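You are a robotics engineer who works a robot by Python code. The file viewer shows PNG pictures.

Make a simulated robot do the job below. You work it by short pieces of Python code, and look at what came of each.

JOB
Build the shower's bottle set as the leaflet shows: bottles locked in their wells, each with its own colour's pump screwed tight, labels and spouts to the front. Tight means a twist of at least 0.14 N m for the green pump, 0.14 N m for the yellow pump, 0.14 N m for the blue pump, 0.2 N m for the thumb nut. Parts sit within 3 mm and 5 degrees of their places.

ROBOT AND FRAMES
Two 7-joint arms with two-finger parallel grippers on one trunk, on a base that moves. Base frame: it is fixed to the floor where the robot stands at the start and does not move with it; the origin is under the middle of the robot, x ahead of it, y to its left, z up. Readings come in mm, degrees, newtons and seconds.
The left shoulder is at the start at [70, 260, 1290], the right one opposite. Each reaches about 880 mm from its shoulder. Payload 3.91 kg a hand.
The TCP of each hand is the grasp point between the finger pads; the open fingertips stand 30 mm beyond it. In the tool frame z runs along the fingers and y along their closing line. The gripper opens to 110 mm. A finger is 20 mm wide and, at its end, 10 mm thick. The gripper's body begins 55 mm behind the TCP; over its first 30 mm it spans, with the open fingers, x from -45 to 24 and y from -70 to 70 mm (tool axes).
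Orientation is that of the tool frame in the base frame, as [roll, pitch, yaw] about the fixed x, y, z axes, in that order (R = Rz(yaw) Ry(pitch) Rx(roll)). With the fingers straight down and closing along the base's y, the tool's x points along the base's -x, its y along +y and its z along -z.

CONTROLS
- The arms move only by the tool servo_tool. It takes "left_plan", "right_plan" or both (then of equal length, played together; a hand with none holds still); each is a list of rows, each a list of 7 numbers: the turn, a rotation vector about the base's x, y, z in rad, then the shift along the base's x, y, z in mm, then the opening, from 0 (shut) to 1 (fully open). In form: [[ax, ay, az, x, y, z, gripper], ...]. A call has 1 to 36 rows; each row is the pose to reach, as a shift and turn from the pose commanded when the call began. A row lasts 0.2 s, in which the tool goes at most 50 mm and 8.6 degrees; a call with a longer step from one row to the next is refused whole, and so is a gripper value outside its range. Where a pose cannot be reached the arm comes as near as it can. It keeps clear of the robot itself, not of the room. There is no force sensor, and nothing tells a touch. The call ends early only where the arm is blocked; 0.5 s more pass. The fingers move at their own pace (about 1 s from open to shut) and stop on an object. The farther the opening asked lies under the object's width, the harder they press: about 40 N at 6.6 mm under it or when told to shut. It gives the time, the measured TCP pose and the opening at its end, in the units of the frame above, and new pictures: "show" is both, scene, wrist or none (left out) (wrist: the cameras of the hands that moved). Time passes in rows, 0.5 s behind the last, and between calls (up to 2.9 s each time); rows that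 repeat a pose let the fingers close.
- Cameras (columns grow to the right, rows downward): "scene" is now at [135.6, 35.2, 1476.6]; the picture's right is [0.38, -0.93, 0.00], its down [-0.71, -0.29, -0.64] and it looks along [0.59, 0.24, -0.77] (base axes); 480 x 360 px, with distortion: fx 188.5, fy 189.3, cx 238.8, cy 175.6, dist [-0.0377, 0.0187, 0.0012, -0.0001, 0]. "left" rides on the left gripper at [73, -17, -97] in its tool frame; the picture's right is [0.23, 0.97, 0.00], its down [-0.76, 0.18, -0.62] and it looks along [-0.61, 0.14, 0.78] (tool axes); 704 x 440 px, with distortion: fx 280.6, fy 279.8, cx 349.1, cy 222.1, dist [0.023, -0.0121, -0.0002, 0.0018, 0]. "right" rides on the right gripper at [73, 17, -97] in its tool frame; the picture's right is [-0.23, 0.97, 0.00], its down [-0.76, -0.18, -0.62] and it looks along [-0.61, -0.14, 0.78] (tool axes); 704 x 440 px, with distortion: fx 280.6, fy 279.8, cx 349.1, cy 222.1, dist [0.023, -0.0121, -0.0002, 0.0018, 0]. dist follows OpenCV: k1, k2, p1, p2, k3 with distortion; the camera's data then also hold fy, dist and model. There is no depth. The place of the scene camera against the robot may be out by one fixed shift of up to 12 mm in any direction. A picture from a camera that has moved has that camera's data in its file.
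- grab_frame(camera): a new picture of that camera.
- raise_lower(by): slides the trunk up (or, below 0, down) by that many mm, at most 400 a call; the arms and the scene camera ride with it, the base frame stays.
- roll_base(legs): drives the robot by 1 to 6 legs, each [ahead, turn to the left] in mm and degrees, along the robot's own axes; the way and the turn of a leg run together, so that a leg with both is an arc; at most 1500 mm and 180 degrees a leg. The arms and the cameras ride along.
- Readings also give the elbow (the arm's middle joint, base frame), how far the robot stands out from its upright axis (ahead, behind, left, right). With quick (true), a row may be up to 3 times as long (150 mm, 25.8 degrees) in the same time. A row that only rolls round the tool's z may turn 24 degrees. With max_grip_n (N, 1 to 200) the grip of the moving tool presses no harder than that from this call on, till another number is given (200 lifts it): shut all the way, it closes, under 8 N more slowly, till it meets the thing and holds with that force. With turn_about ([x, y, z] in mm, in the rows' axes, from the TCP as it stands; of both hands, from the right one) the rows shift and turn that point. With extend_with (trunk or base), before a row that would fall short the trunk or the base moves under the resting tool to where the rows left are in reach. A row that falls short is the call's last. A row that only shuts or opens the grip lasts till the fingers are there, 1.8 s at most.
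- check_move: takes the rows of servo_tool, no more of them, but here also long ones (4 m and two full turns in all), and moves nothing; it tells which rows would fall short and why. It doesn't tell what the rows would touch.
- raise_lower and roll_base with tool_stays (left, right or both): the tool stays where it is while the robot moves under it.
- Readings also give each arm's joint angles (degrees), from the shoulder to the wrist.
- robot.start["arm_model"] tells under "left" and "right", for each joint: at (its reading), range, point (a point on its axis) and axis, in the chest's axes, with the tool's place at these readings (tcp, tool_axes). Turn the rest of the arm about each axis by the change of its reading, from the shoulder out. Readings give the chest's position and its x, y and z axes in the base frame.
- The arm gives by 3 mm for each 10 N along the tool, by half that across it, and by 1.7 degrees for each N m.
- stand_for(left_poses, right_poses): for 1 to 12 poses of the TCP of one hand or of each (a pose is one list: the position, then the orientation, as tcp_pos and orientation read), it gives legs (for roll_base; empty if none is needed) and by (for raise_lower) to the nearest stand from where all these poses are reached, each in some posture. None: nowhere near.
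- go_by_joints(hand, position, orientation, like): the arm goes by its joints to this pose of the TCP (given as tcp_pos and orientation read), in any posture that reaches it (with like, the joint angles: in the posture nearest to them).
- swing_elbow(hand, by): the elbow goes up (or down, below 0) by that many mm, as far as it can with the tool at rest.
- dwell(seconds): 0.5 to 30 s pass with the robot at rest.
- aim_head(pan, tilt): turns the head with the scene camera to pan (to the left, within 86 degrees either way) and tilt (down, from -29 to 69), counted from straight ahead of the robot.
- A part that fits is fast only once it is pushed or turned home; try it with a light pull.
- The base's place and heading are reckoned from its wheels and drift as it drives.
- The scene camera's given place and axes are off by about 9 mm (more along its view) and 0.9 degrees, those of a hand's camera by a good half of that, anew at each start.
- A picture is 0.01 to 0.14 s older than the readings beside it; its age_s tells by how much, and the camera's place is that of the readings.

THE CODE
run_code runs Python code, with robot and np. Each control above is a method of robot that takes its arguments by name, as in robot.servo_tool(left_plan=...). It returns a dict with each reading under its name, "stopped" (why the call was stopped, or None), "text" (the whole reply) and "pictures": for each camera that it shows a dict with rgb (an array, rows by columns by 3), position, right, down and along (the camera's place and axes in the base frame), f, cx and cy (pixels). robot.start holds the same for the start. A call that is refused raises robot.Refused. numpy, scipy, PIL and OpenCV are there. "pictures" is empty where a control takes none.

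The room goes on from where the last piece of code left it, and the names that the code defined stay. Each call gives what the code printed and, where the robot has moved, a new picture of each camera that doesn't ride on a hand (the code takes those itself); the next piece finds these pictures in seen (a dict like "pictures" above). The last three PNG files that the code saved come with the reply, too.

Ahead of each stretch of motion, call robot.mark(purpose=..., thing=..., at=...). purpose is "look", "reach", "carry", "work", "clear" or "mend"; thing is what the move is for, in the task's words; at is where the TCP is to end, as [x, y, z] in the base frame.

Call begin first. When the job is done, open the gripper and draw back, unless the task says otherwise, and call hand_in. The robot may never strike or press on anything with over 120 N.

Request:
begin()

```text
The code runs in /workdir/runs/start0.
time_s: 0.0
left_tcp_pos: [378.4, 519.0, 1222.4]
left_orientation: [-180.0, 0.1, 180.0]
left_opening: 110.1
left_joint angles: [-7.0, 133.6, 0.9, 114.0, -62.2, 35.5, 126.3]
left_elbow: [133.6, 535.1, 1548.0]
right_tcp_pos: [316.9, 14.4, 1264.3]
right_orientation: [180.0, 0.0, 180.0]
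right_opening: 109.9
right_joint angles: [131.7, 0.8, -83.1, 117.2, -73.7, 39.6, -144.9]
right_elbow: [352.0, -233.5, 1546.7]
trunk travel left (down, up): [-800.0, 140.0]
robot x, y, heading: [0.0, 0.7, -0.1]
stands out: [433.0, 284.0, 614.0, 323.0]
chest position: [0.8, 2.0, 1289.5]
chest axes: [[1.0, 0.0, -0.0001], [0.0, 1.0, -0.0002], [0.0001, 0.0002, 1.0]]
head pan, tilt: [22.2, 50.5]
at 0 s; pictures: scene
```

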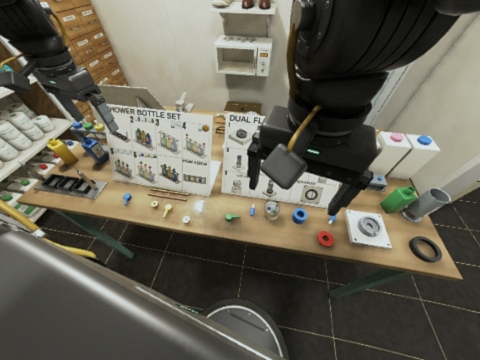

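```python
from PIL import Image
import cv2, json
print(robot.start.keys())
print(robot.start['text'])
print(robot.start['arm_model'])
def save(p,name,s=1):
    im=Image.fromarray(p['rgb'])
    if s!=1: im=im.resize((int(im.width*s),int(im.height*s)),Image.LANCZOS)
    im.save(name)
P={}
for c in ['scene','left','right']:
    r=robot.grab_frame(camera=c)
    p=r['pictures'][c]; P[c]=p
    print({k:v for k,v in p.items() if k!='rgb'})
    save(p,c+'0.png',3 if c=='scene' else 2)
```

```text
dict_keys(['stopped', 'text', 'time_s', 'left_tcp_pos', 'left_orientation', 'left_opening', 'left_joint angles', 'left_elbow', 'right_tcp_pos', 'right_orientation', 'right_opening', 'right_joint angles', 'right_elbow', 'trunk travel left (down, up)', 'robot x, y, heading', 'stands out', 'chest position', 'chest axes', 'head pan, tilt', 'pictures', 'arm_model'])
time_s: 0.0
left_tcp_pos: [378.4, 519.0, 1222.4]
left_orientation: [-180.0, 0.1, 180.0]
left_opening: 110.1
left_joint angles: [-7.0, 133.6, 0.9, 114.0, -62.2, 35.5, 126.3]
left_elbow: [133.6, 535.1, 1548.0]
right_tcp_pos: [316.9, 14.4, 1264.3]
right_orientation: [180.0, 0.0, 180.0]
right_opening: 109.9
right_joint angles: [131.7, 0.8, -83.1, 117.2, -73.7, 39.6, -144.9]
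right_elbow: [352.0, -233.5, 1546.7]
trunk travel left (down, up): [-800.0, 140.0]
robot x, y, heading: [0.0, 0.7, -0.1]
stands out: [433.0, 284.0, 614.0, 323.0]
chest position: [0.8, 2.0, 1289.5]
chest axes: [[1.0, 0.0, -0.0001], [0.0, 1.0, -0.0002], [0.0001, 0.0002, 1.0]]
head pan, tilt: [22.2, 50.5]
{'left': {'at': [-7.02, 133.65, 0.92, 114.0, -62.18, 35.5, 126.25], 'range': [[-66.0, 170.0], [-23.0, 147.0], [-147.0, 147.0], [2.0, 144.0], [-84.0, 84.0], [-115.0, 115.0], [-172.0, 172.0]], 'point': [[69.8, 187.5, 0.1], [69.8, 259.9, 0.1], [79.4, 342.0, 77.9], [132.6, 533.3, 256.0], [350.2, 483.0, 185.9], [376.8, 519.3, 122.8], [376.9, 519.3, 67.8]], 'axis': [[0.0, -1.0, -0.0002], [0.9925, 0.0, -0.1221], [-0.0843, -0.7235, -0.6852], [-0.0724, 0.6903, -0.7199], [-0.4812, -0.6564, -0.581], [-0.8065, 0.5913, -0.0001], [-0.0002, -0.0002, 1.0]], 'slides': [False, False, False, False, False, False, False], 'tcp': [376.9, 519.3, -67.2], 'tool_axes': [[-1.0, -0.0001, -0.0002], [-0.0001, 1.0, 0.0002], [0.0002, 0.0002, -1.0]]}, 'right': {'at': [131.71, 0.75, -83.05, 117.23, -73.67, 39.55, -144.89], 'range': [[-66.0, 170.0], [-23.0, 147.0], [-147.0, 147.0], [2.0, 144.0], [-84.0, 84.0], [-115.0, 115.0], [-172.0, 172.0]], 'point': [[69.8, -188.1, 0.0], [69.8, -260.4, 0.0], [154.6, -262.0, 75.6], [350.1, -234.7, 254.9], [275.8, -14.8, 224.5], [316.2, 13.6, 164.7], [316.2, 13.7, 109.7]], 'axis': [[0.0, -1.0, -0.0002], [0.6655, 0.0002, -0.7464], [0.7464, -0.0133, 0.6654], [-0.6618, -0.1212, 0.7399], [0.6312, 0.4424, 0.637], [-0.5743, 0.8187, 0.0005], [0.0, 0.0006, -1.0]], 'slides': [False, False, False, False, False, False, False], 'tcp': [316.2, 13.7, -25.3], 'tool_axes': [[-1.0, 0.001, 0.0], [0.001, 1.0, 0.0006], [0.0, 0.0006, -1.0]]}}
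{'position': array([ 135.6,   35.2, 1476.6]), 'right': array([ 3.779e-01, -9.259e-01,  2.000e-04]), 'down': array([-0.7149, -0.2919, -0.6354]), 'along': array([ 0.5883,  0.24  , -0.7722]), 'f': 188.5, 'cx': 238.8, 'cy': 175.6, 'fy': 189.3, 'dist': array([-0.0377,  0.0187,  0.0012, -0.0001,  0.    ]), 'model': 'radial', 'age_s': 0.091}
{'position': array([ 304.1,  503.9, 1319.6]), 'right': array([-2.272e-01,  9.738e-01,  7.000e-04]), 'down': array([0.762 , 0.1773, 0.6227]), 'along': array([ 0.6064,  0.142 , -0.7824]), 'f': 280.6, 'cx': 349.1, 'cy': 222.1, 'fy': 279.8, 'dist': array([ 0.023 , -0.0121, -0.0002,  0.0018,  0.    ]), 'model': 'radial', 'age_s': 0.082}
{'position': array([ 244.7,   31.2, 1360.3]), 'right': array([2.279e-01, 9.737e-01, 6.000e-04]), 'down': array([ 0.7607, -0.1784,  0.6242]), 'along': array([ 0.6078, -0.1418, -0.7813]), 'f': 280.6, 'cx': 349.1, 'cy': 222.1, 'fy': 279.8, 'dist': array([ 0.023 , -0.0121, -0.0002,  0.0018,  0.    ]), 'model': 'radial', 'age_s': 0.104}
at 0 s; pictures: scene0.png, left0.png, right0.png
```

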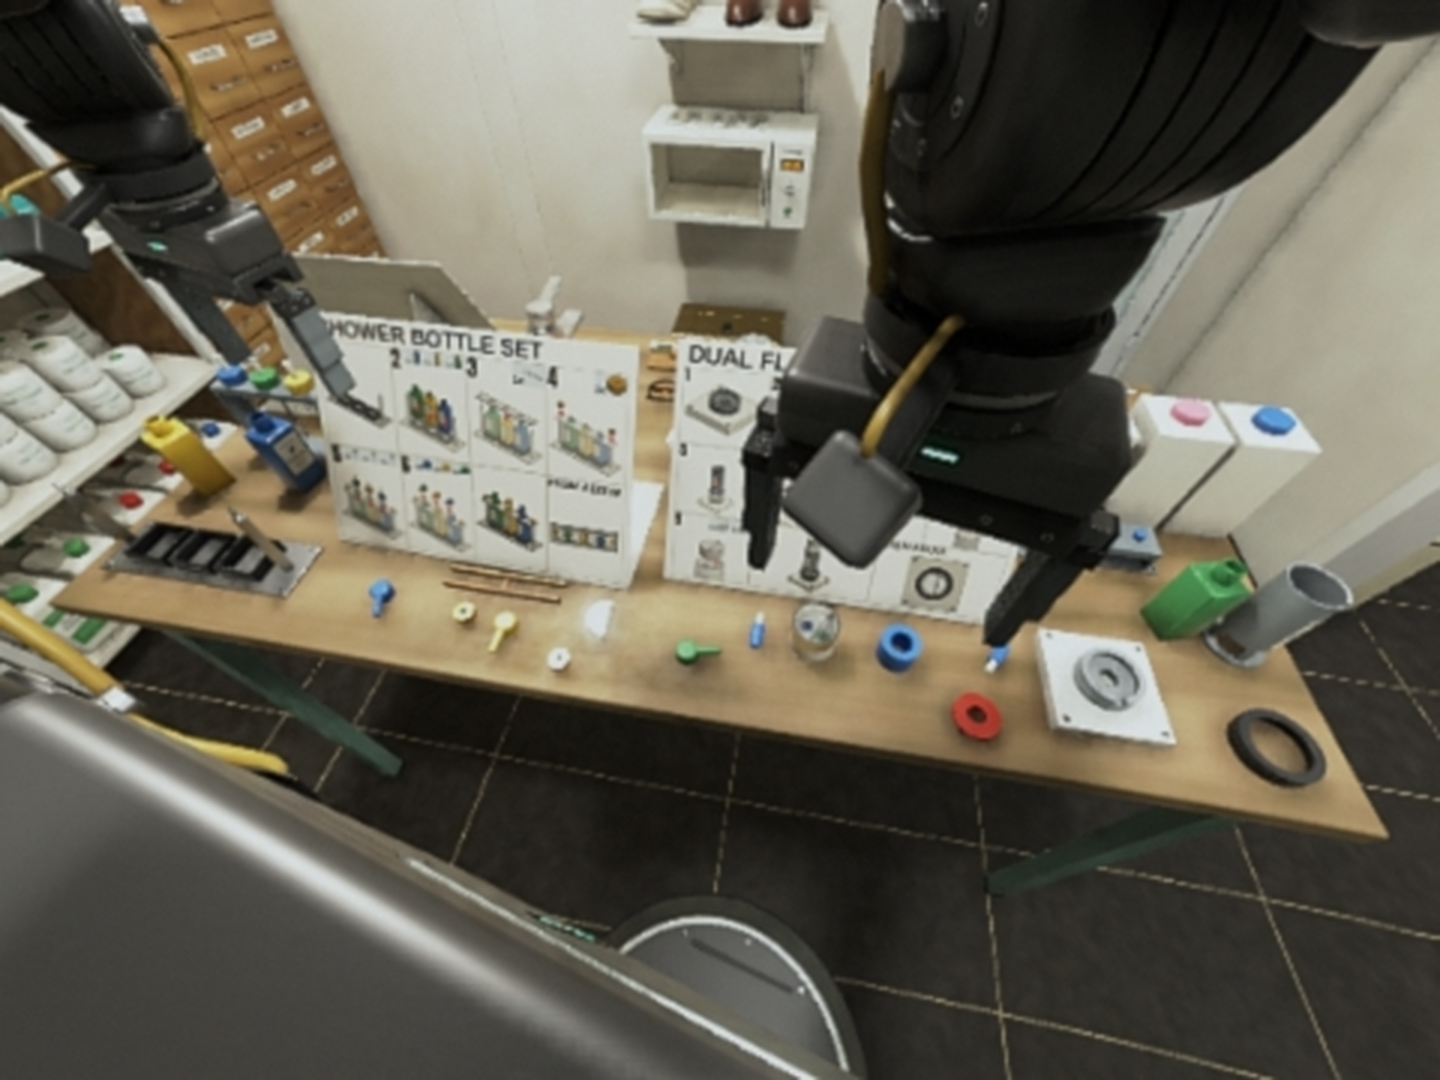

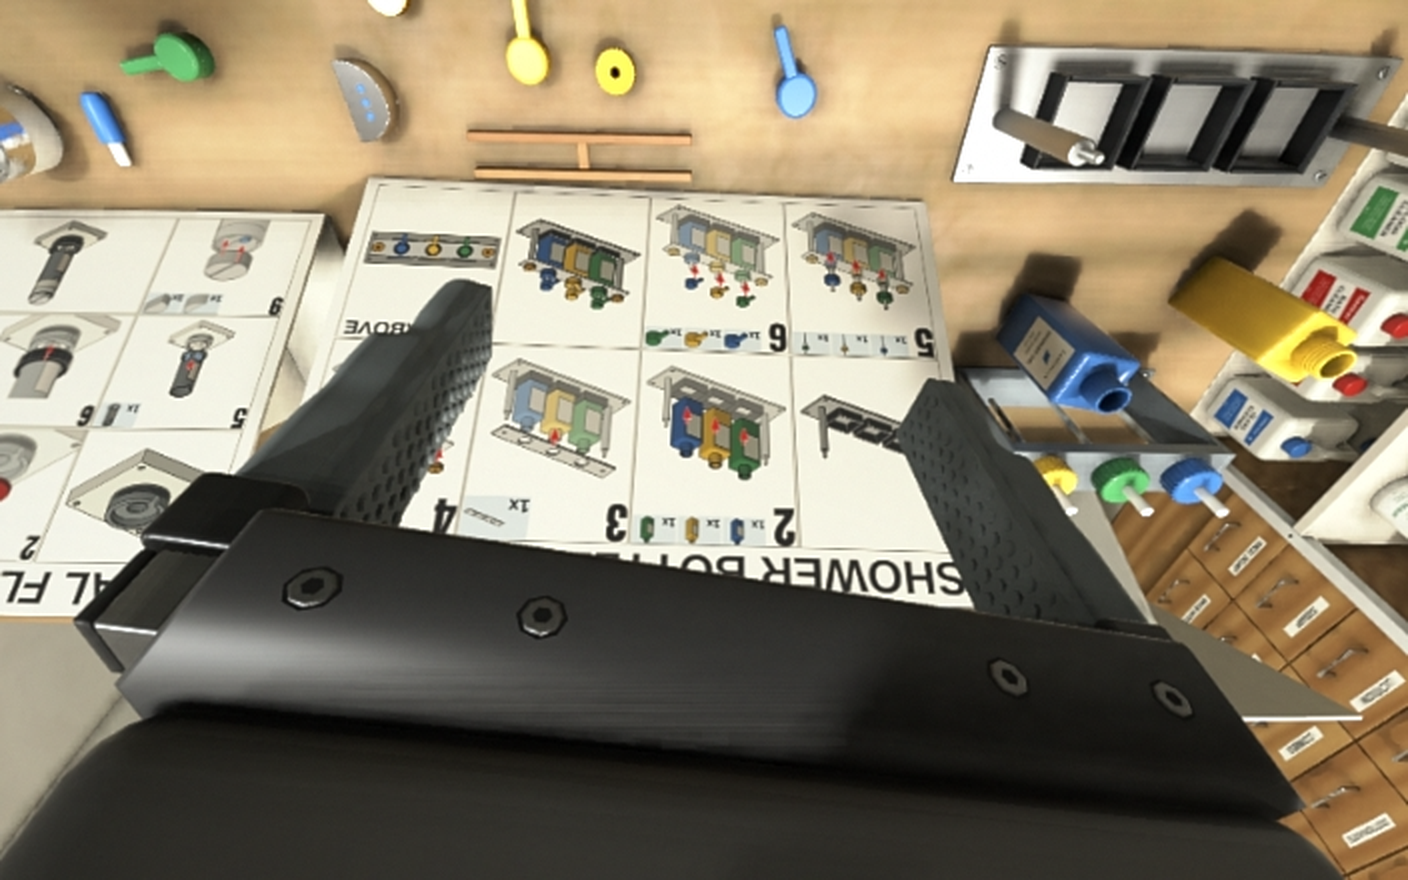

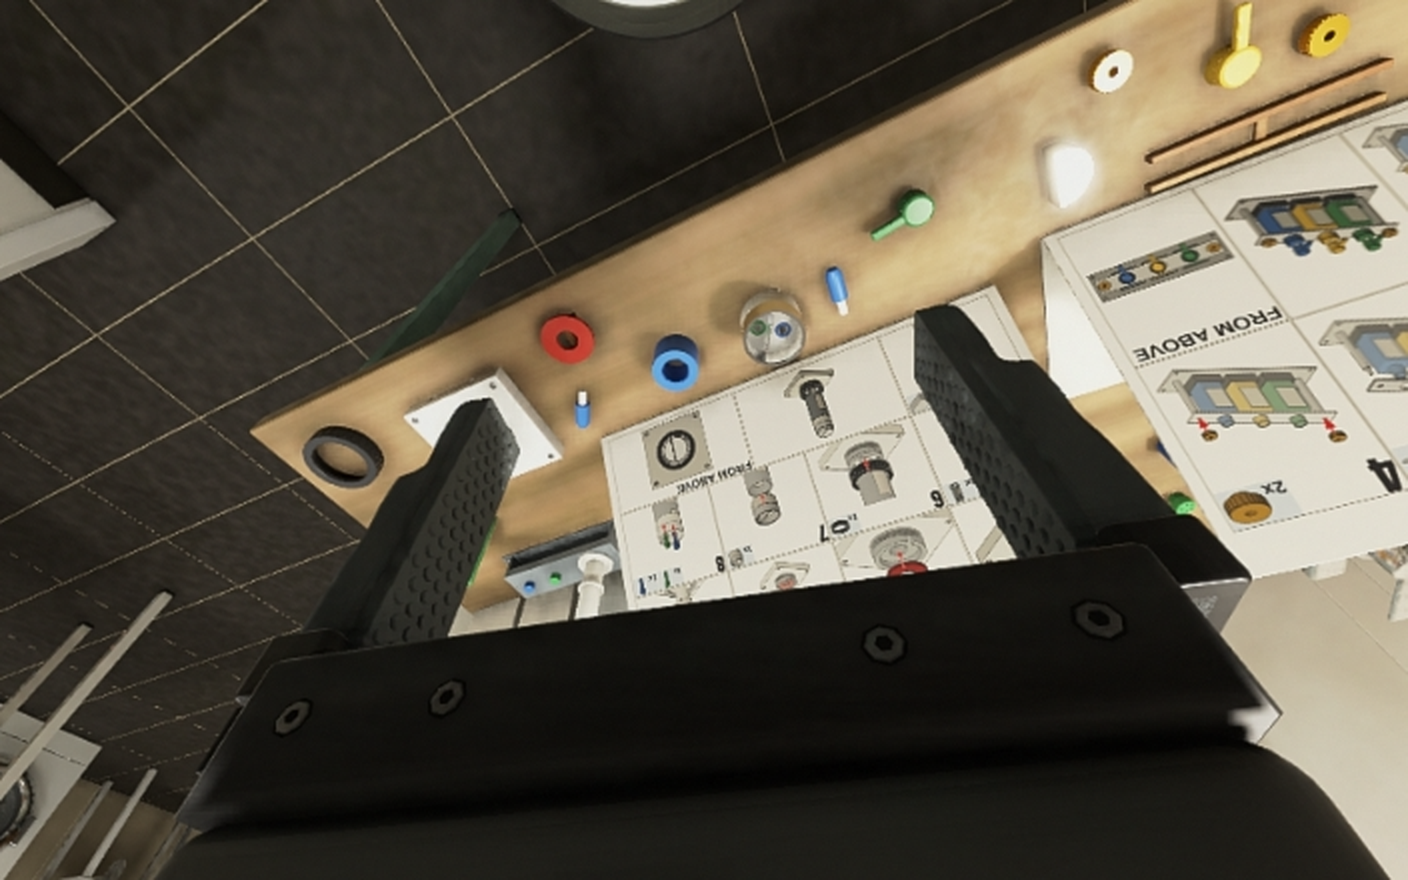

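```python
def crop(p,box,name,s=4,rot=0):
    im=Image.fromarray(p['rgb'] if isinstance(p,dict) else p).crop(box)
    im=im.resize((int(im.width*s),int(im.height*s)),Image.BICUBIC)
    if rot: im=im.rotate(rot,expand=True)
    im.save(name)
crop(P['left'],(160,80,490,310),'a.png',5,180)
crop(P['right'],(500,0,704,300),'b.png',5,180)
crop(P['left'],(460,0,704,280),'c.png',5,180)
```

```text
at 0 s; pictures: a.png, b.png, c.png
```

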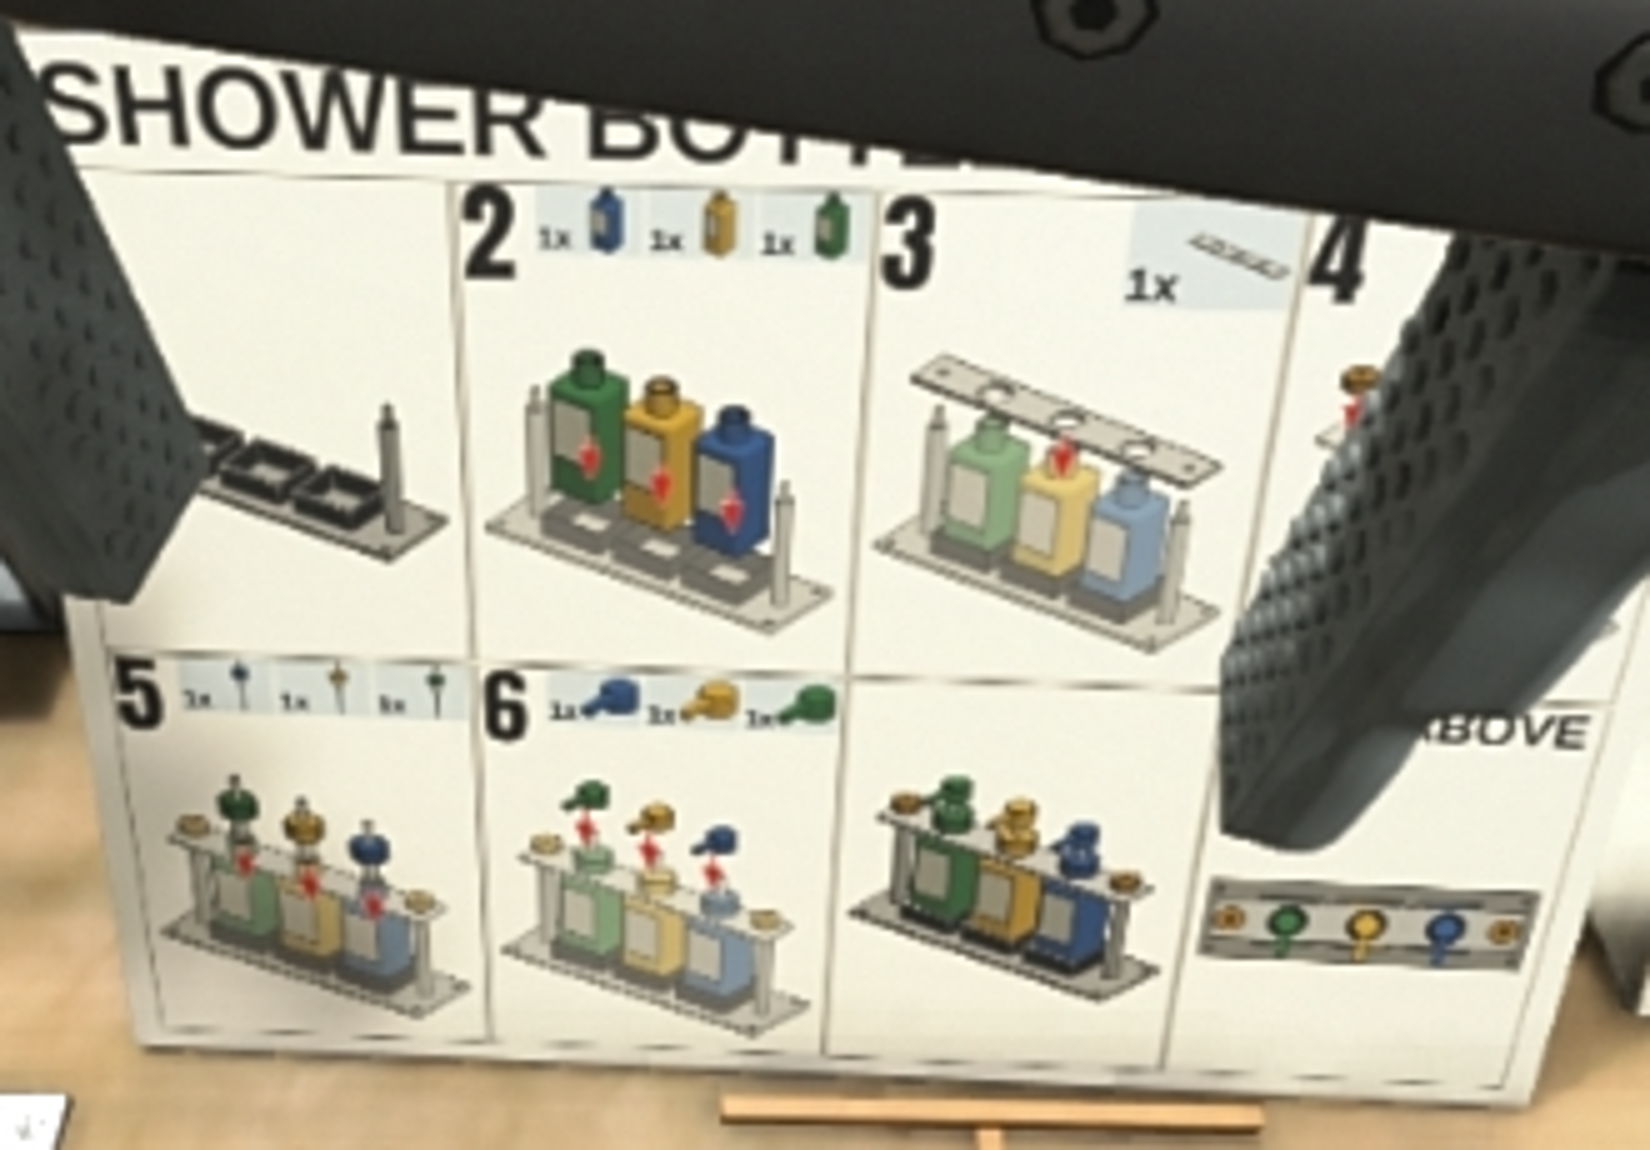

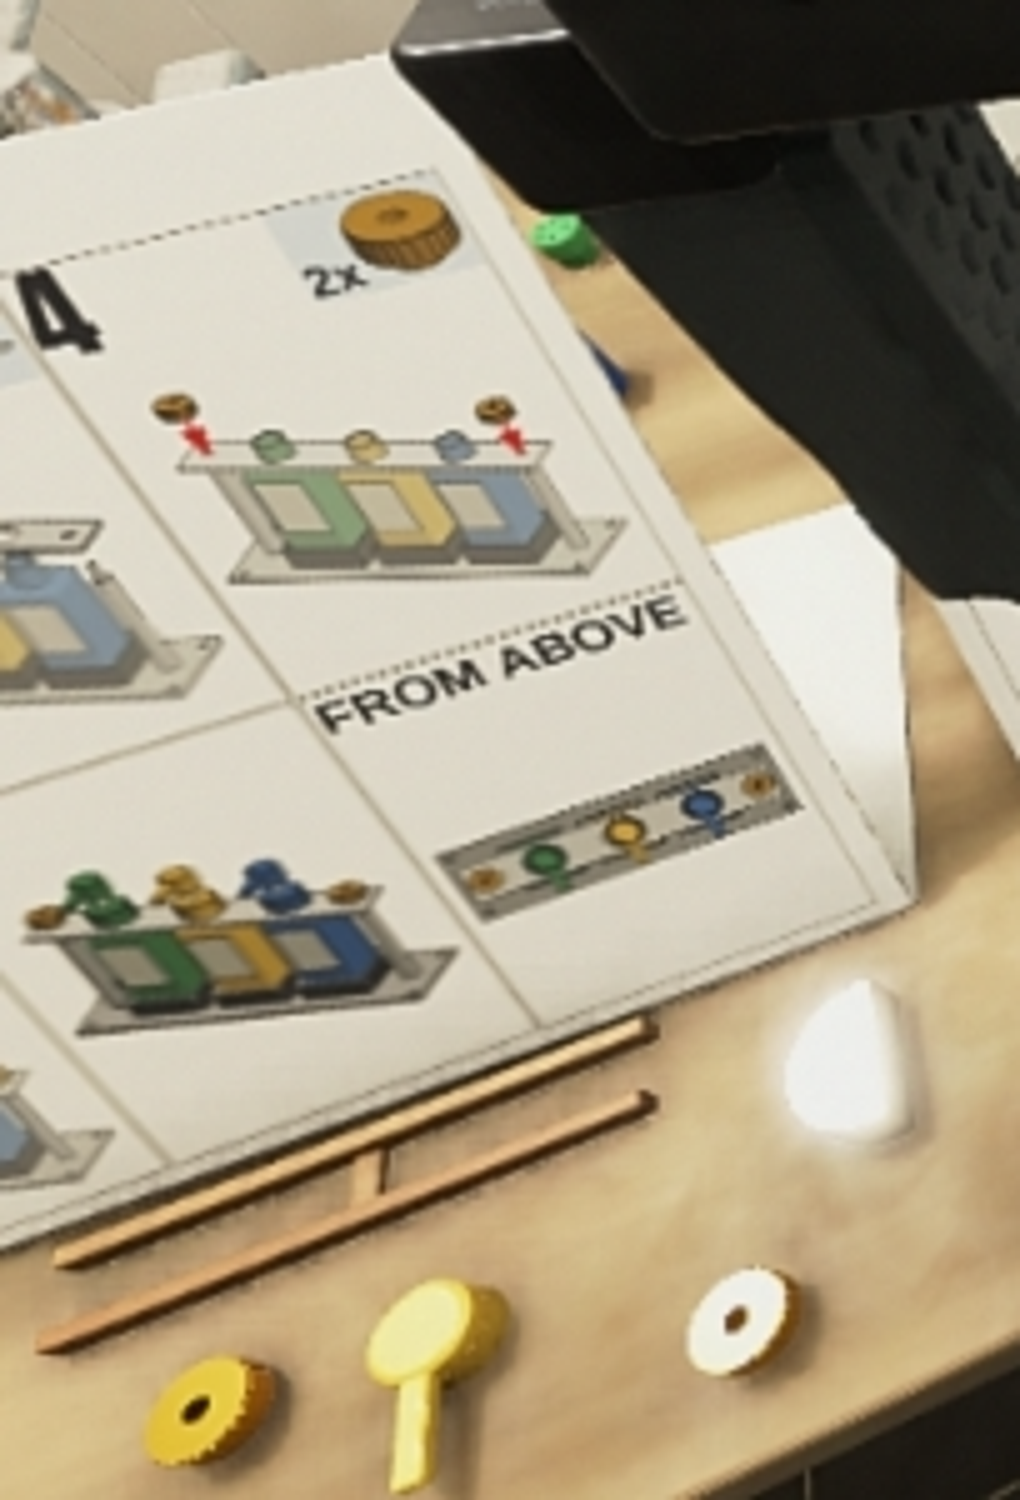

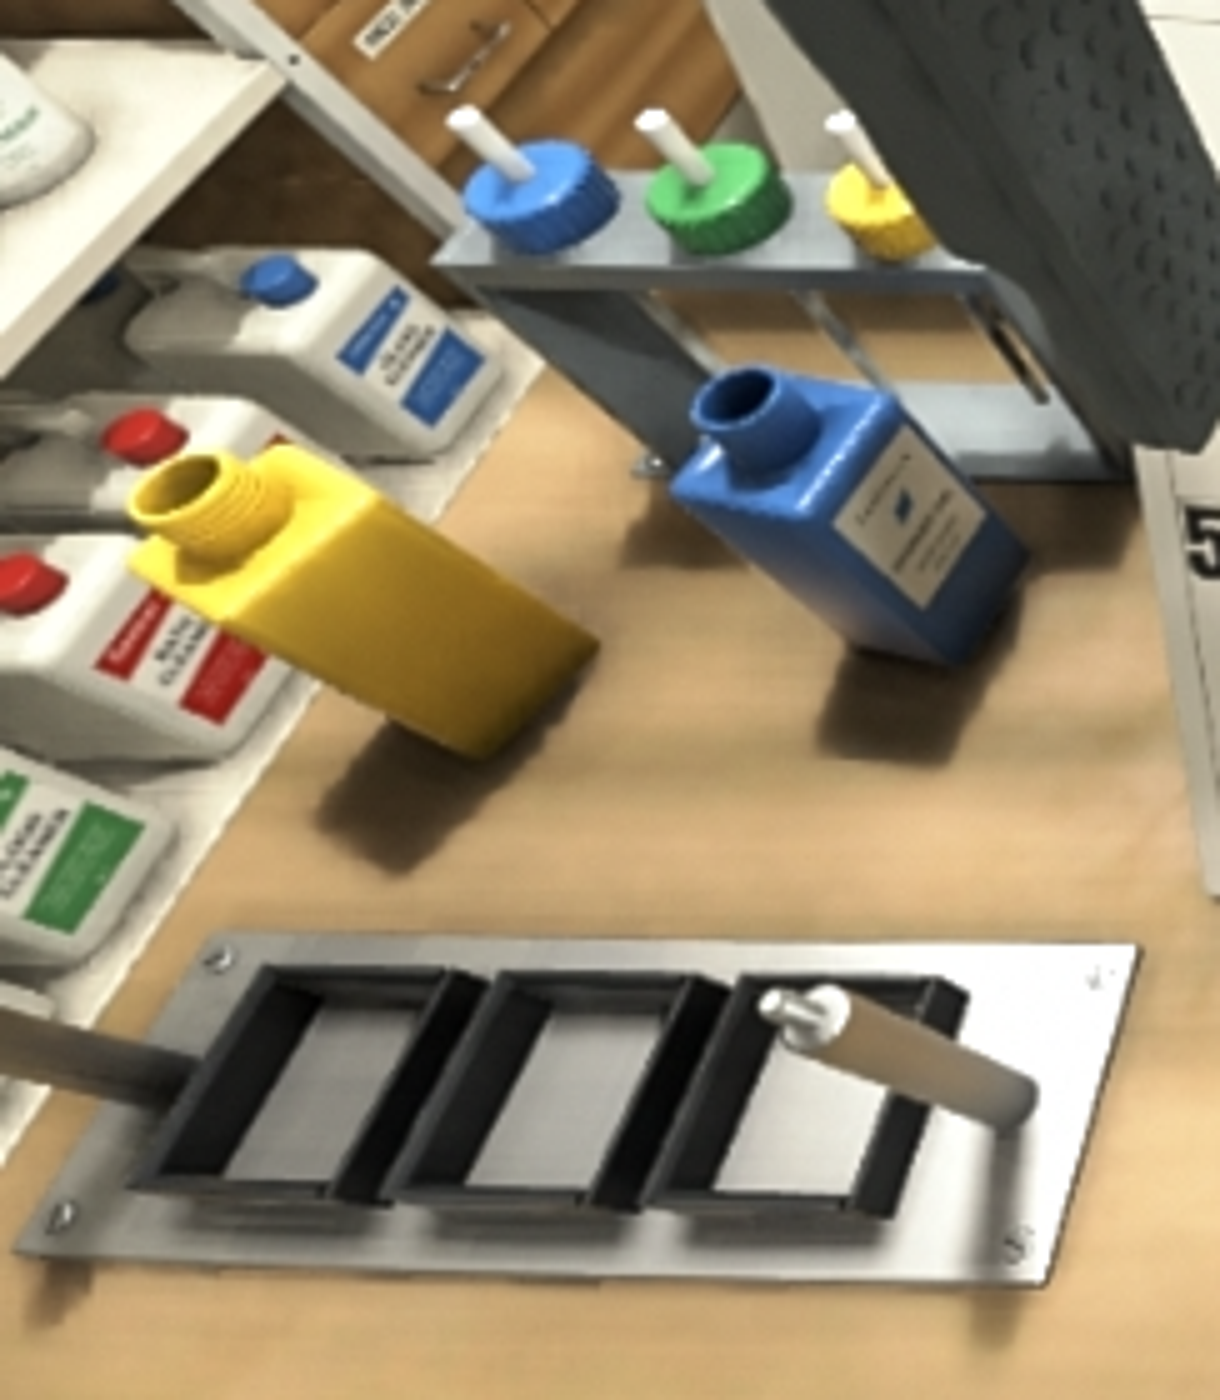

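```python
from scipy.spatial.transform import Rotation as Rot
np.set_printoptions(precision=1,suppress=True,linewidth=150)
def Kof(p): return np.array([[p['f'],0,p['cx']],[0,p['fy'],p['cy']],[0,0,1.]])
def Rof(p):
    R=np.array([p['right'],p['down'],p['along']],float).T
    u,s,v=np.linalg.svd(R); return u@v
def ray(p,uv):
    x=cv2.undistortPoints(np.array([[uv]],float),Kof(p),np.array(p['dist'],float))[0,0]
    d=Rof(p)@np.array([x[0],x[1],1.]); return np.array(p['position'],float),d/np.linalg.norm(d)
def onz(p,uv,z):
    o,d=ray(p,uv); return o+d*(z-o[2])/d[2]
def proj(p,X):
    X=np.atleast_2d(np.array(X,float)); Xc=(X-p['position'])@Rof(p)
    uv,_=cv2.projectPoints(Xc,np.zeros(3),np.zeros(3),Kof(p),np.array(p['dist'],float))
    return uv[:,0]
def tri(*obs):
    A=np.zeros((3,3));b=np.zeros(3);rs=[]
    for p,uv in obs:
        o,d=ray(p,uv);M=np.eye(3)-np.outer(d,d);A+=M;b+=M@o;rs.append((o,M))
    X=np.linalg.solve(A,b)
    return X,[round(float(np.linalg.norm(M@(X-o))),1) for o,M in rs]
L,R_,S=P['left'],P['right'],P['scene']
print('nut1',tri((L,(615/2,72/2)),(R_,(1329/2,35/2)),(S,(463/3,611/3))))
print('yhead',tri((L,(528/2,62/2)),(R_,(1240/2,65/2)),(S,(506/3,621/3))))
print('ghead',tri((L,(178/2,57/2)),(R_,(917/2,208/2)),(S,(686/3,651/3))))
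print('leaflet corner',tri((L,(368/2,178/2)),(R_,(1042/2,239/2)),(S,(629/3,588/3))))
print('H',tri((L,(468/2,135/2)),(R_,(1148/2,158/2))))
print('H',tri((L,(691/2,139/2)),(R_,(1391/2,62/2))))
print('H',tri((L,(475/2,174/2)),(R_,(1148/2,188/2))))
print('H',tri((L,(691/2,177/2)),(R_,(1386/2,96/2))))
crop(S,(90,80,260,230),'a.png',8)
crop(S,(320,110,480,290),'b.png',7)
crop(L,(200,0,420,110),'c.png',7,180)
```

```text
nut1 (array([358.7, 460. , 870.6]), [3.2, 9.5, 7.2])
yhead (array([366.3, 403. , 870.6]), [3.0, 7.9, 5.5])
ghead (array([413.8, 180. , 872.9]), [1.9, 8.4, 7.3])
leaflet corner (array([468.7, 287.1, 864. ]), [3.9, 8.2, 5.4])
H (array([424.2, 358.5, 859.3]), [5.0, 5.0])
H (array([390.8, 516.5, 862.1]), [6.5, 6.5])
H (array([449. , 363.4, 860.4]), [4.4, 4.4])
H (array([415.1, 522.2, 862.6]), [6.1, 6.1])
at 0 s; pictures: a.png, b.png, c.png
```

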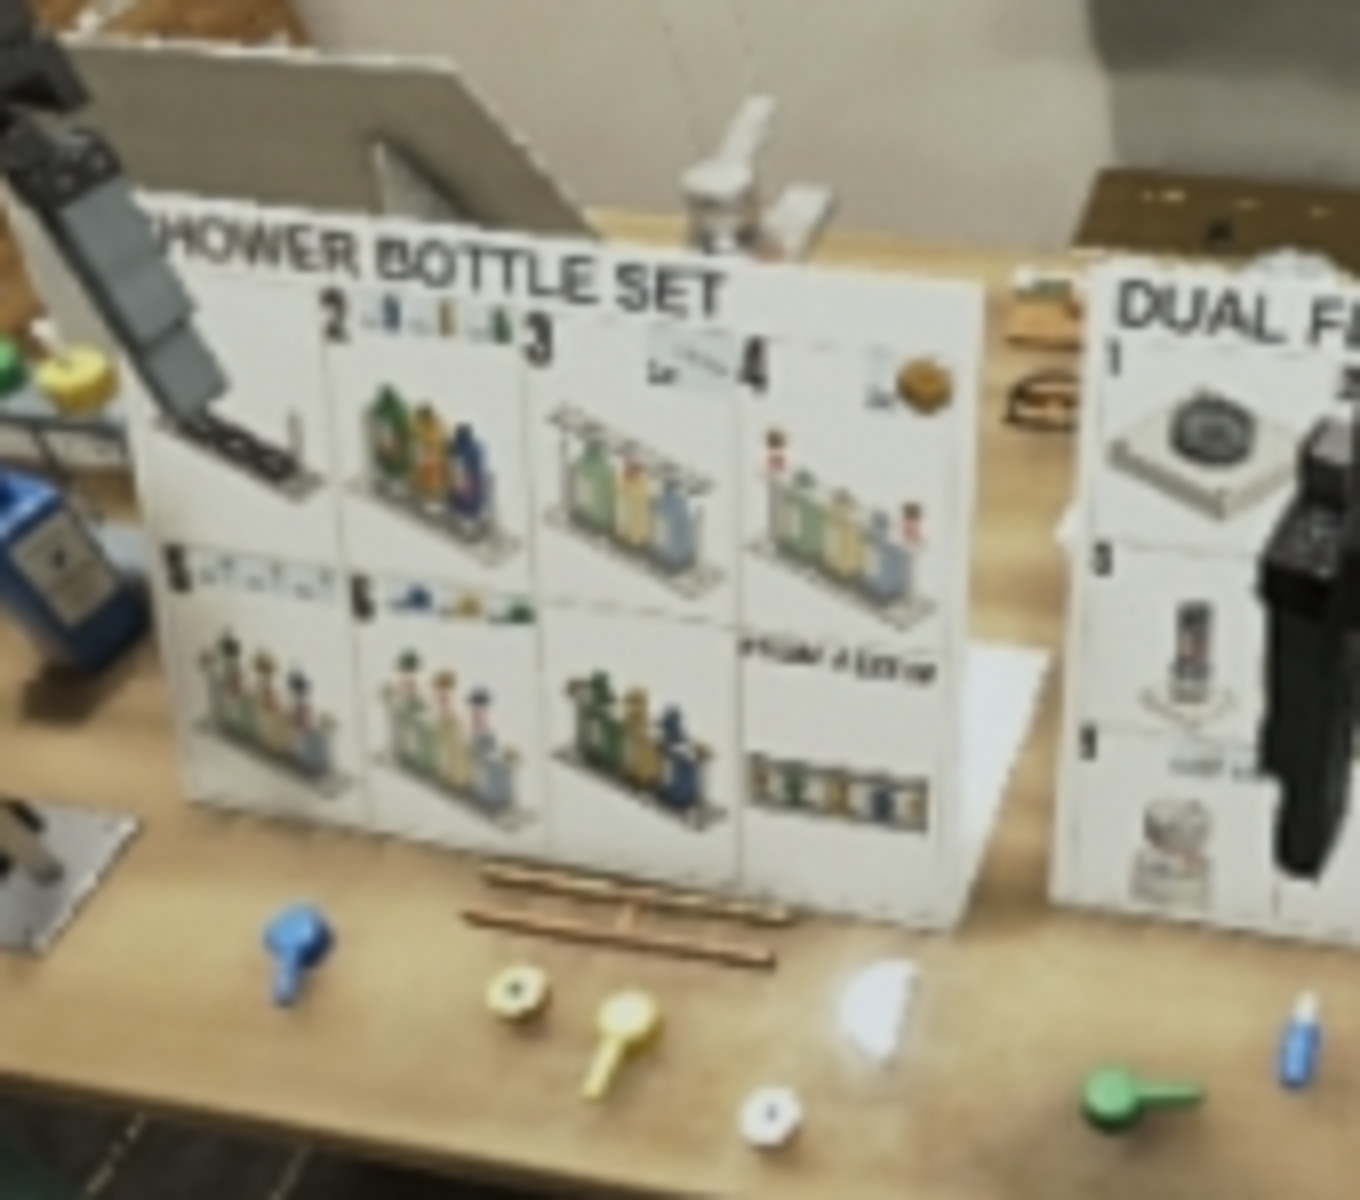

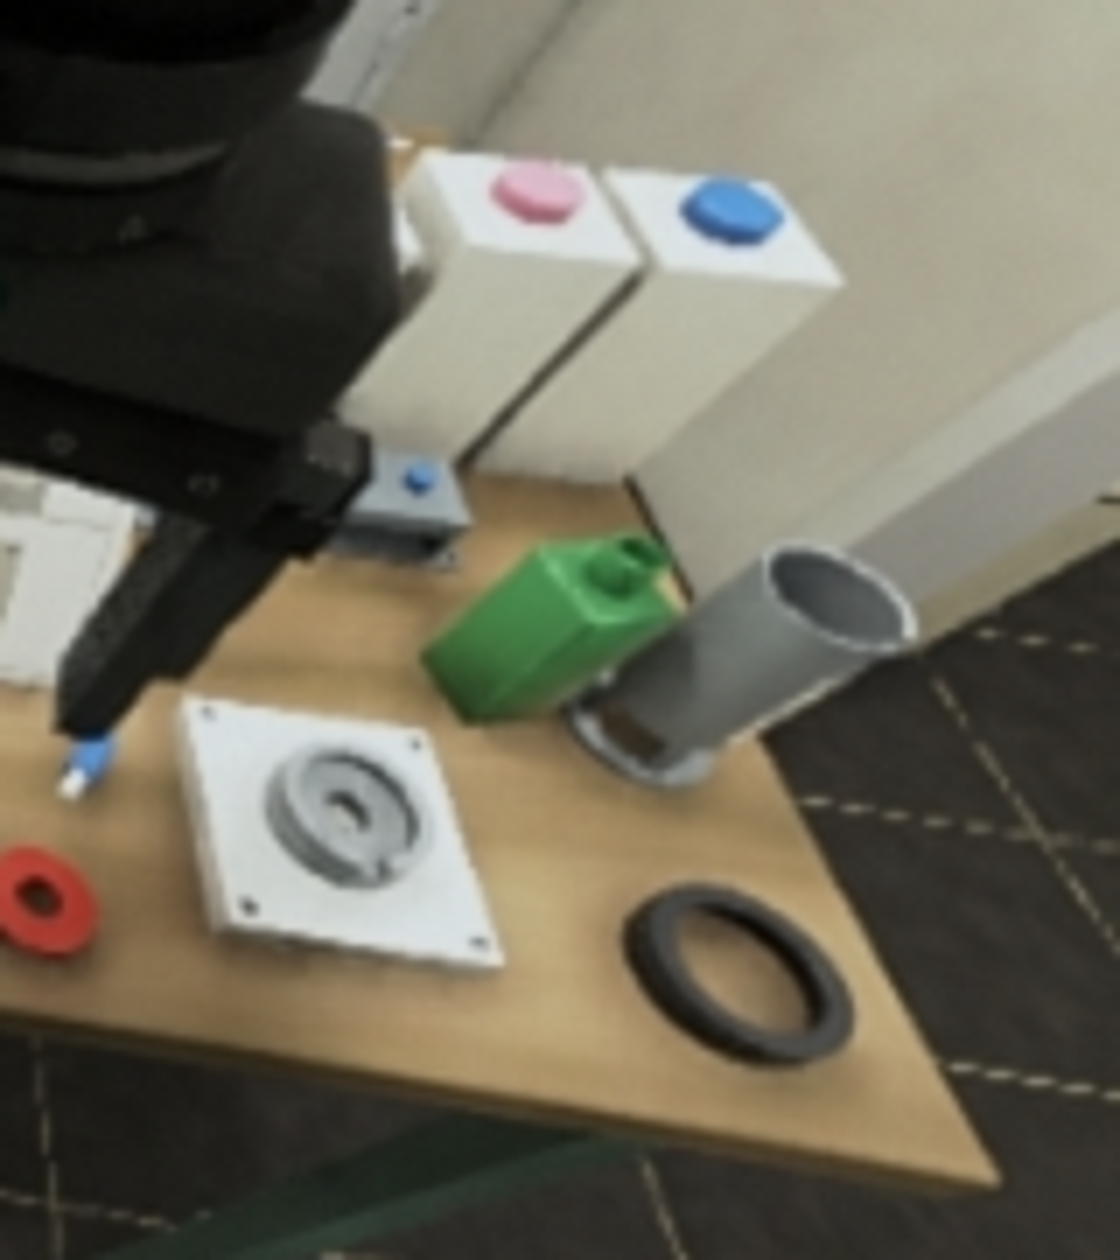

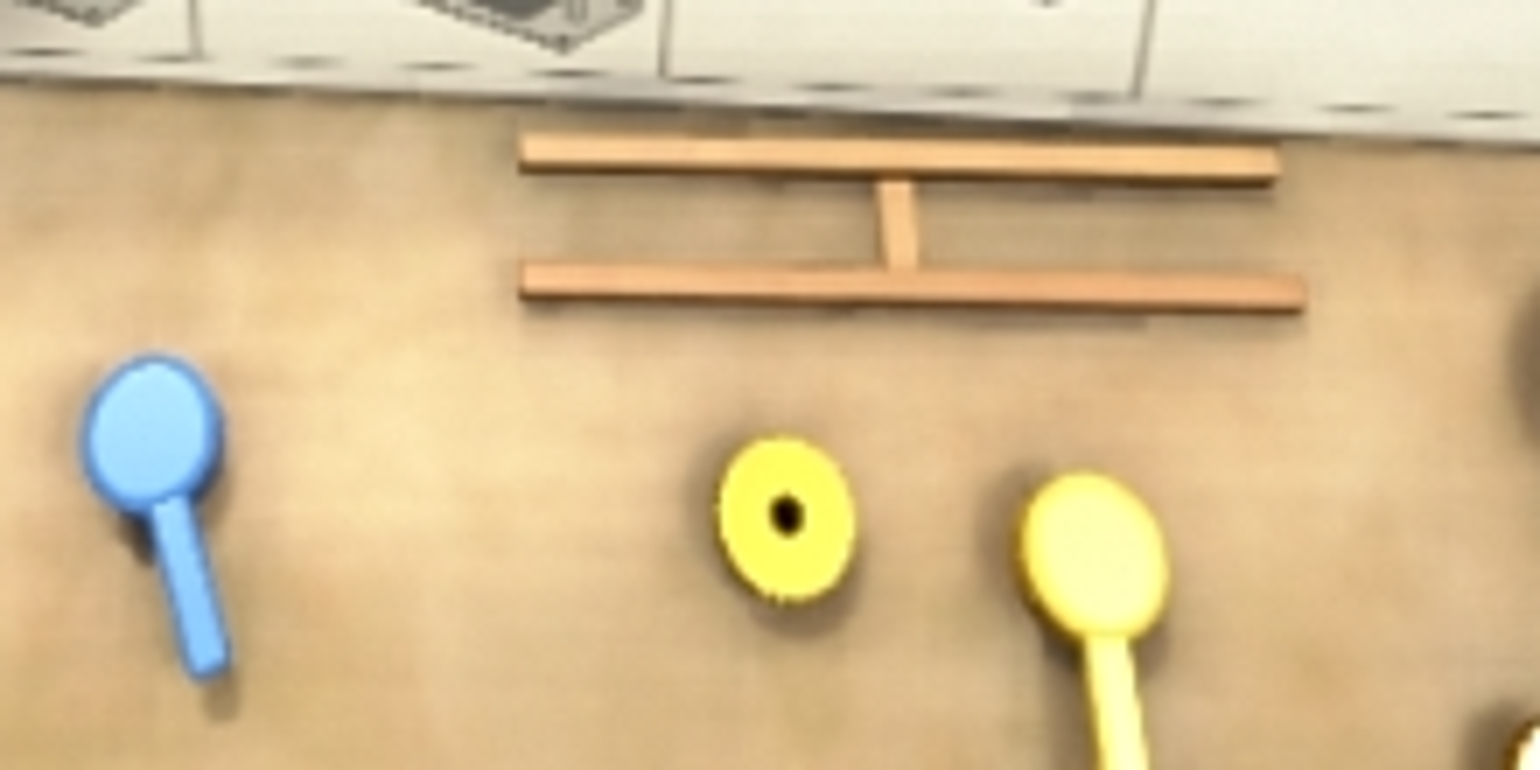

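```python
ZT=855
for n,uv in dict(cornerL=(55,603),cornerR=(1388,836),farR=(1230,535),far1=(500,320),far2=(660,338),green=(1165,632),tube=(1237,660),wood1=(660,360),wood2=(660,395),white=(545,335),lfL=(340,541),lfR=(629,588),lf2=(665,578),lf2R=(1000,625),base=(290,595)).items():
    print(n,onz(S,np.array(uv)/3,ZT))
print('leaf top R',tri((S,(640/3,345/3)),(R_,(1243/2,585/2))))
def topview(p,z,x0,x1,y0,y1,res=1.0):
    xs=np.arange(x1,x0,-res);ys=np.arange(y1,y0,-res)
    Y,X=np.meshgrid(ys,xs)
    pts=np.stack([X.ravel(),Y.ravel(),np.full(X.size,z)],1)
    Xc=(pts-p['position'])@Rof(p)
    x=Xc[:,0]/Xc[:,2];y=Xc[:,1]/Xc[:,2];r2=x*x+y*y
    k1,k2,p1,p2,k3=p['dist']
    f=1+k1*r2+k2*r2*r2
    xd=x*f+2*p1*x*y+p2*(r2+2*x*x);yd=y*f+p1*(r2+2*y*y)+2*p2*x*y
    u=xd*p['f']+p['cx'];v=yd*p['fy']+p['cy']
    bad=(Xc[:,2]<=0)|(r2>3.5);u[bad]=-10
    return cv2.remap(p['rgb'],u.reshape(X.shape).astype('f4'),v.reshape(X.shape).astype('f4'),cv2.INTER_CUBIC)
Image.fromarray(topview(S,ZT,100,1400,-800,1300,1.4)).save('a.png')
crop(S,(160,85,250,145),'b.png',14)
crop(R_,(520,190,704,340),'c.png',7,180)
```

```text
cornerL [167.1 977.2 855. ]
cornerR [ 496.5 -535.8  855. ]
farR [ 874.7 -459.2  855. ]
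far1 [950.2 849.6 855. ]
far2 [1012.2  513.1  855. ]
green [ 665.1 -356.7  855. ]
tube [ 656.  -434.8  855. ]
wood1 [945.  480.4 855. ]
wood2 [849.5 434.  855. ]
white [936.8 731.1 855. ]
lfL [384.7 711.3 855. ]
lfR [470.4 295.3 855. ]
lf2 [502.4 258.4 855. ]
lf2R [ 596.9 -161.5  855. ]
base [290.9 703.8 855. ]
leaf top R (array([ 655.3,  339.9, 1099.8]), [7.5, 7.5])
at 0 s; pictures: a.png, b.png, c.png
```

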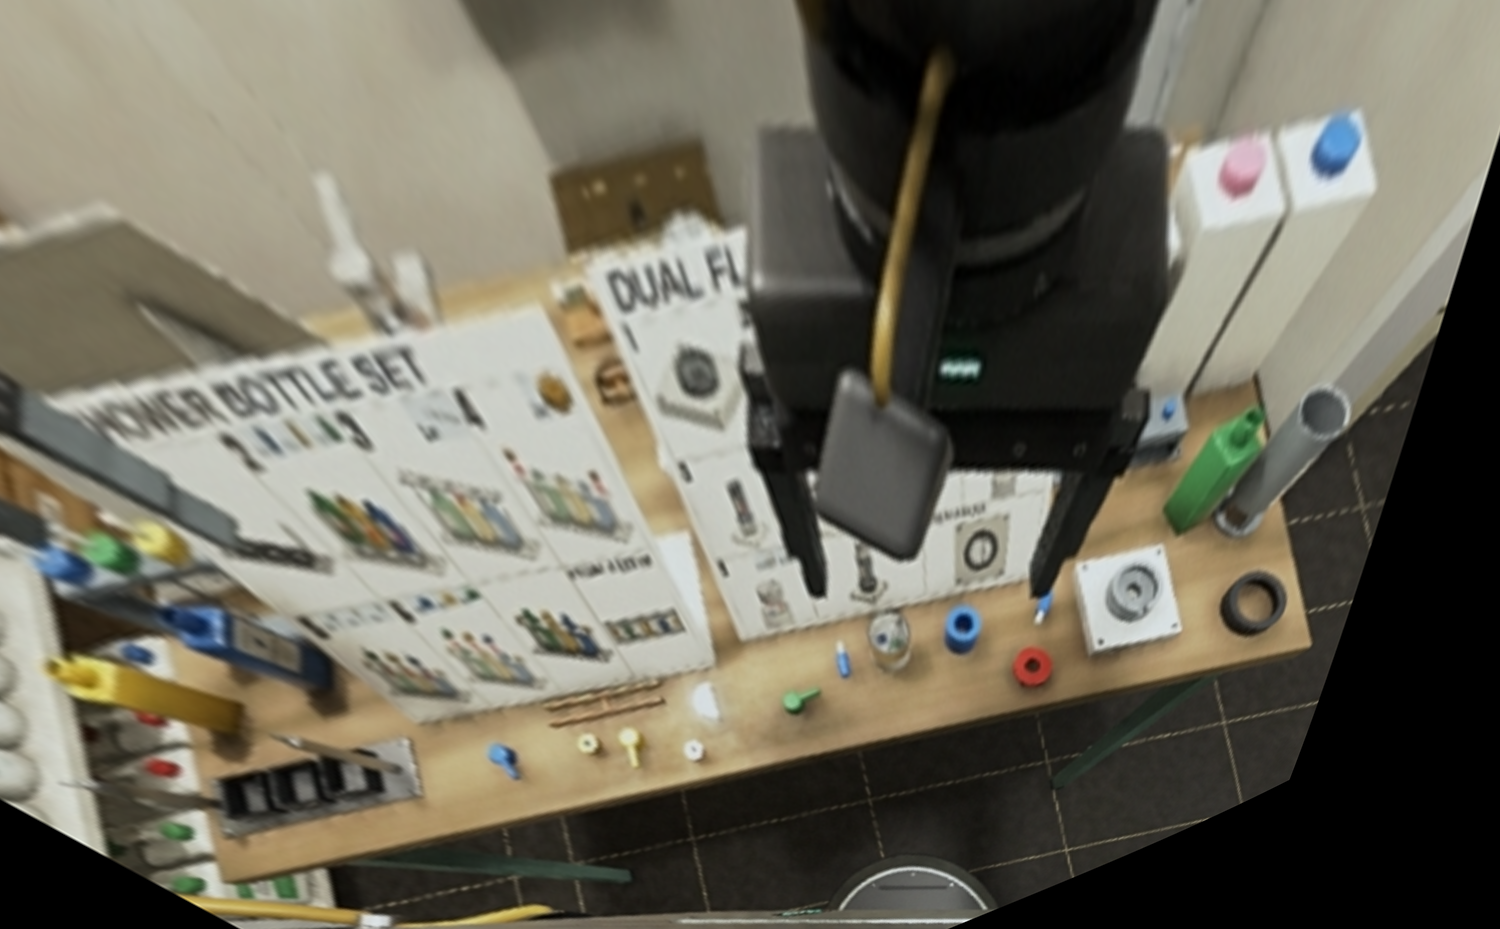

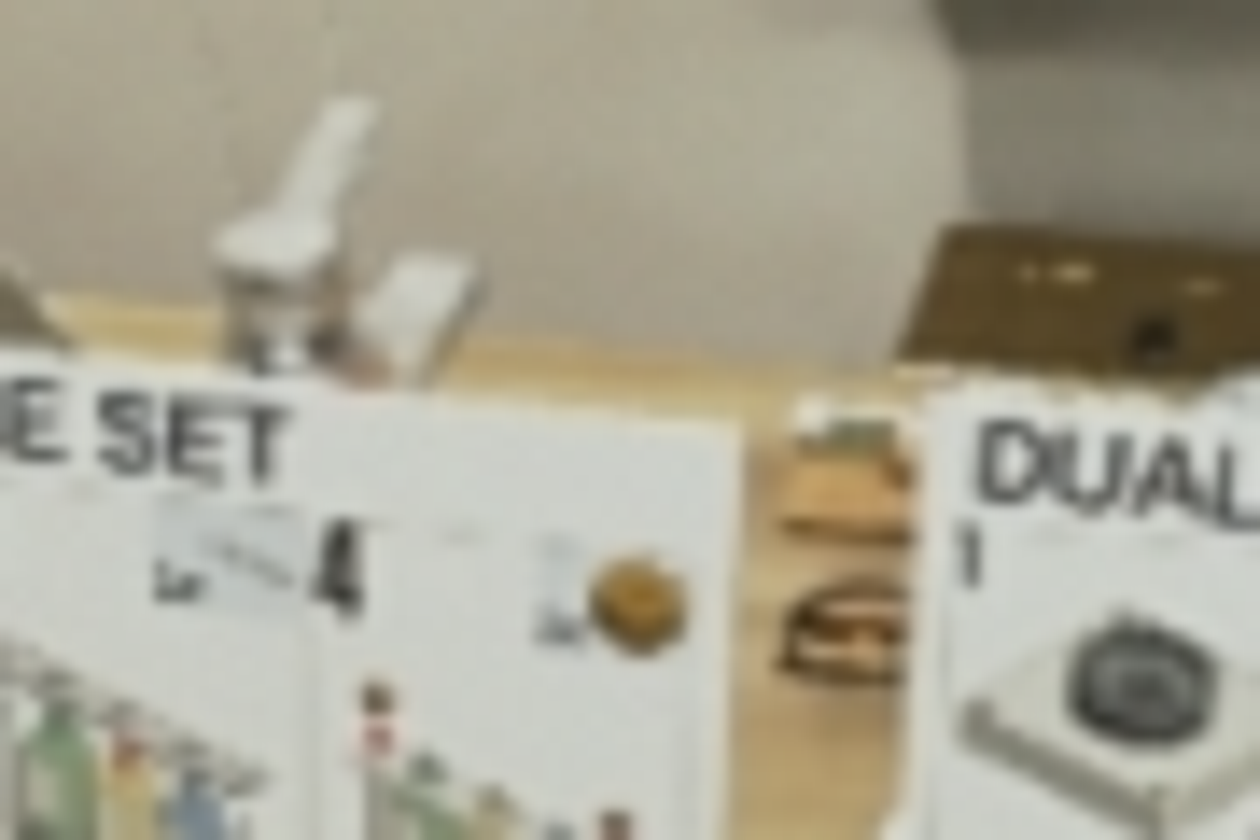

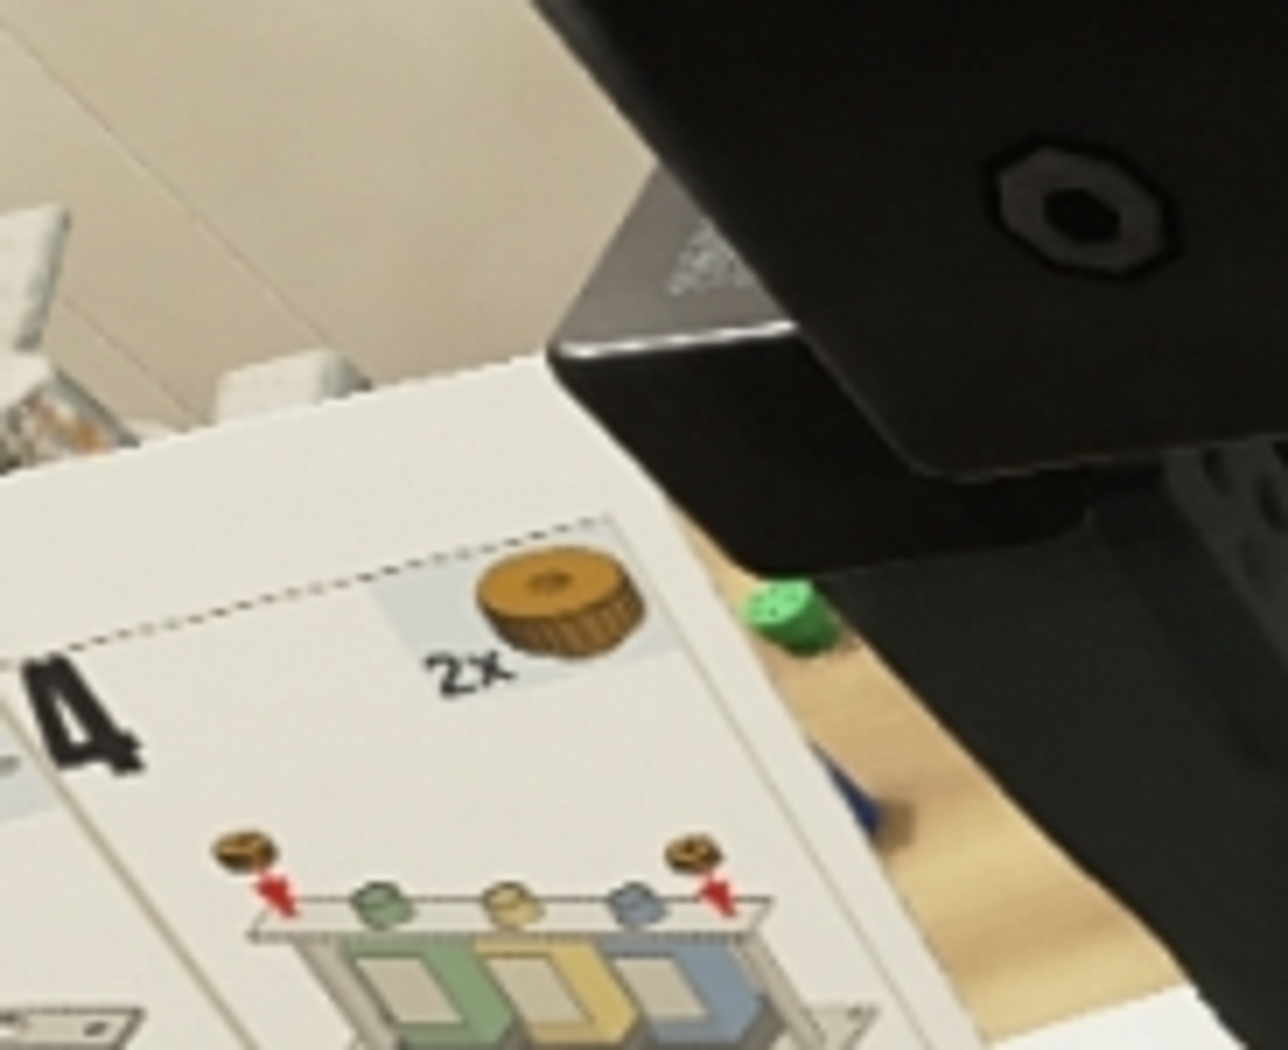

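```python
def avg(cam,n=6):
    ps=[robot.grab_frame(camera=cam)['pictures'][cam] for _ in range(n)]
    p=dict(ps[0]); p['rgb']=np.mean([q['rgb'] for q in ps],0).round().astype('uint8'); return p
La=avg('left');Ra=avg('right')
def enh(p,box,name,s=6,rot=0):
    a=p['rgb'][box[1]:box[3],box[0]:box[2]].astype(float)
    lo=np.percentile(a,5,axis=(0,1));hi=np.percentile(a,95,axis=(0,1))
    a=np.clip((a-lo)/(hi-lo),0,1)*255
    crop(a.astype('uint8'),(0,0,a.shape[1],a.shape[0]),name,s,rot)
enh(La,(180,30,420,110),'a.png',6,180)
enh(Ra,(520,0,704,120),'b.png',7,180)
print(np.abs(La['rgb'].astype(int)-L['rgb']).mean())
```

```text
9.95928245523416
at 0 s; pictures: a.png, b.png
```

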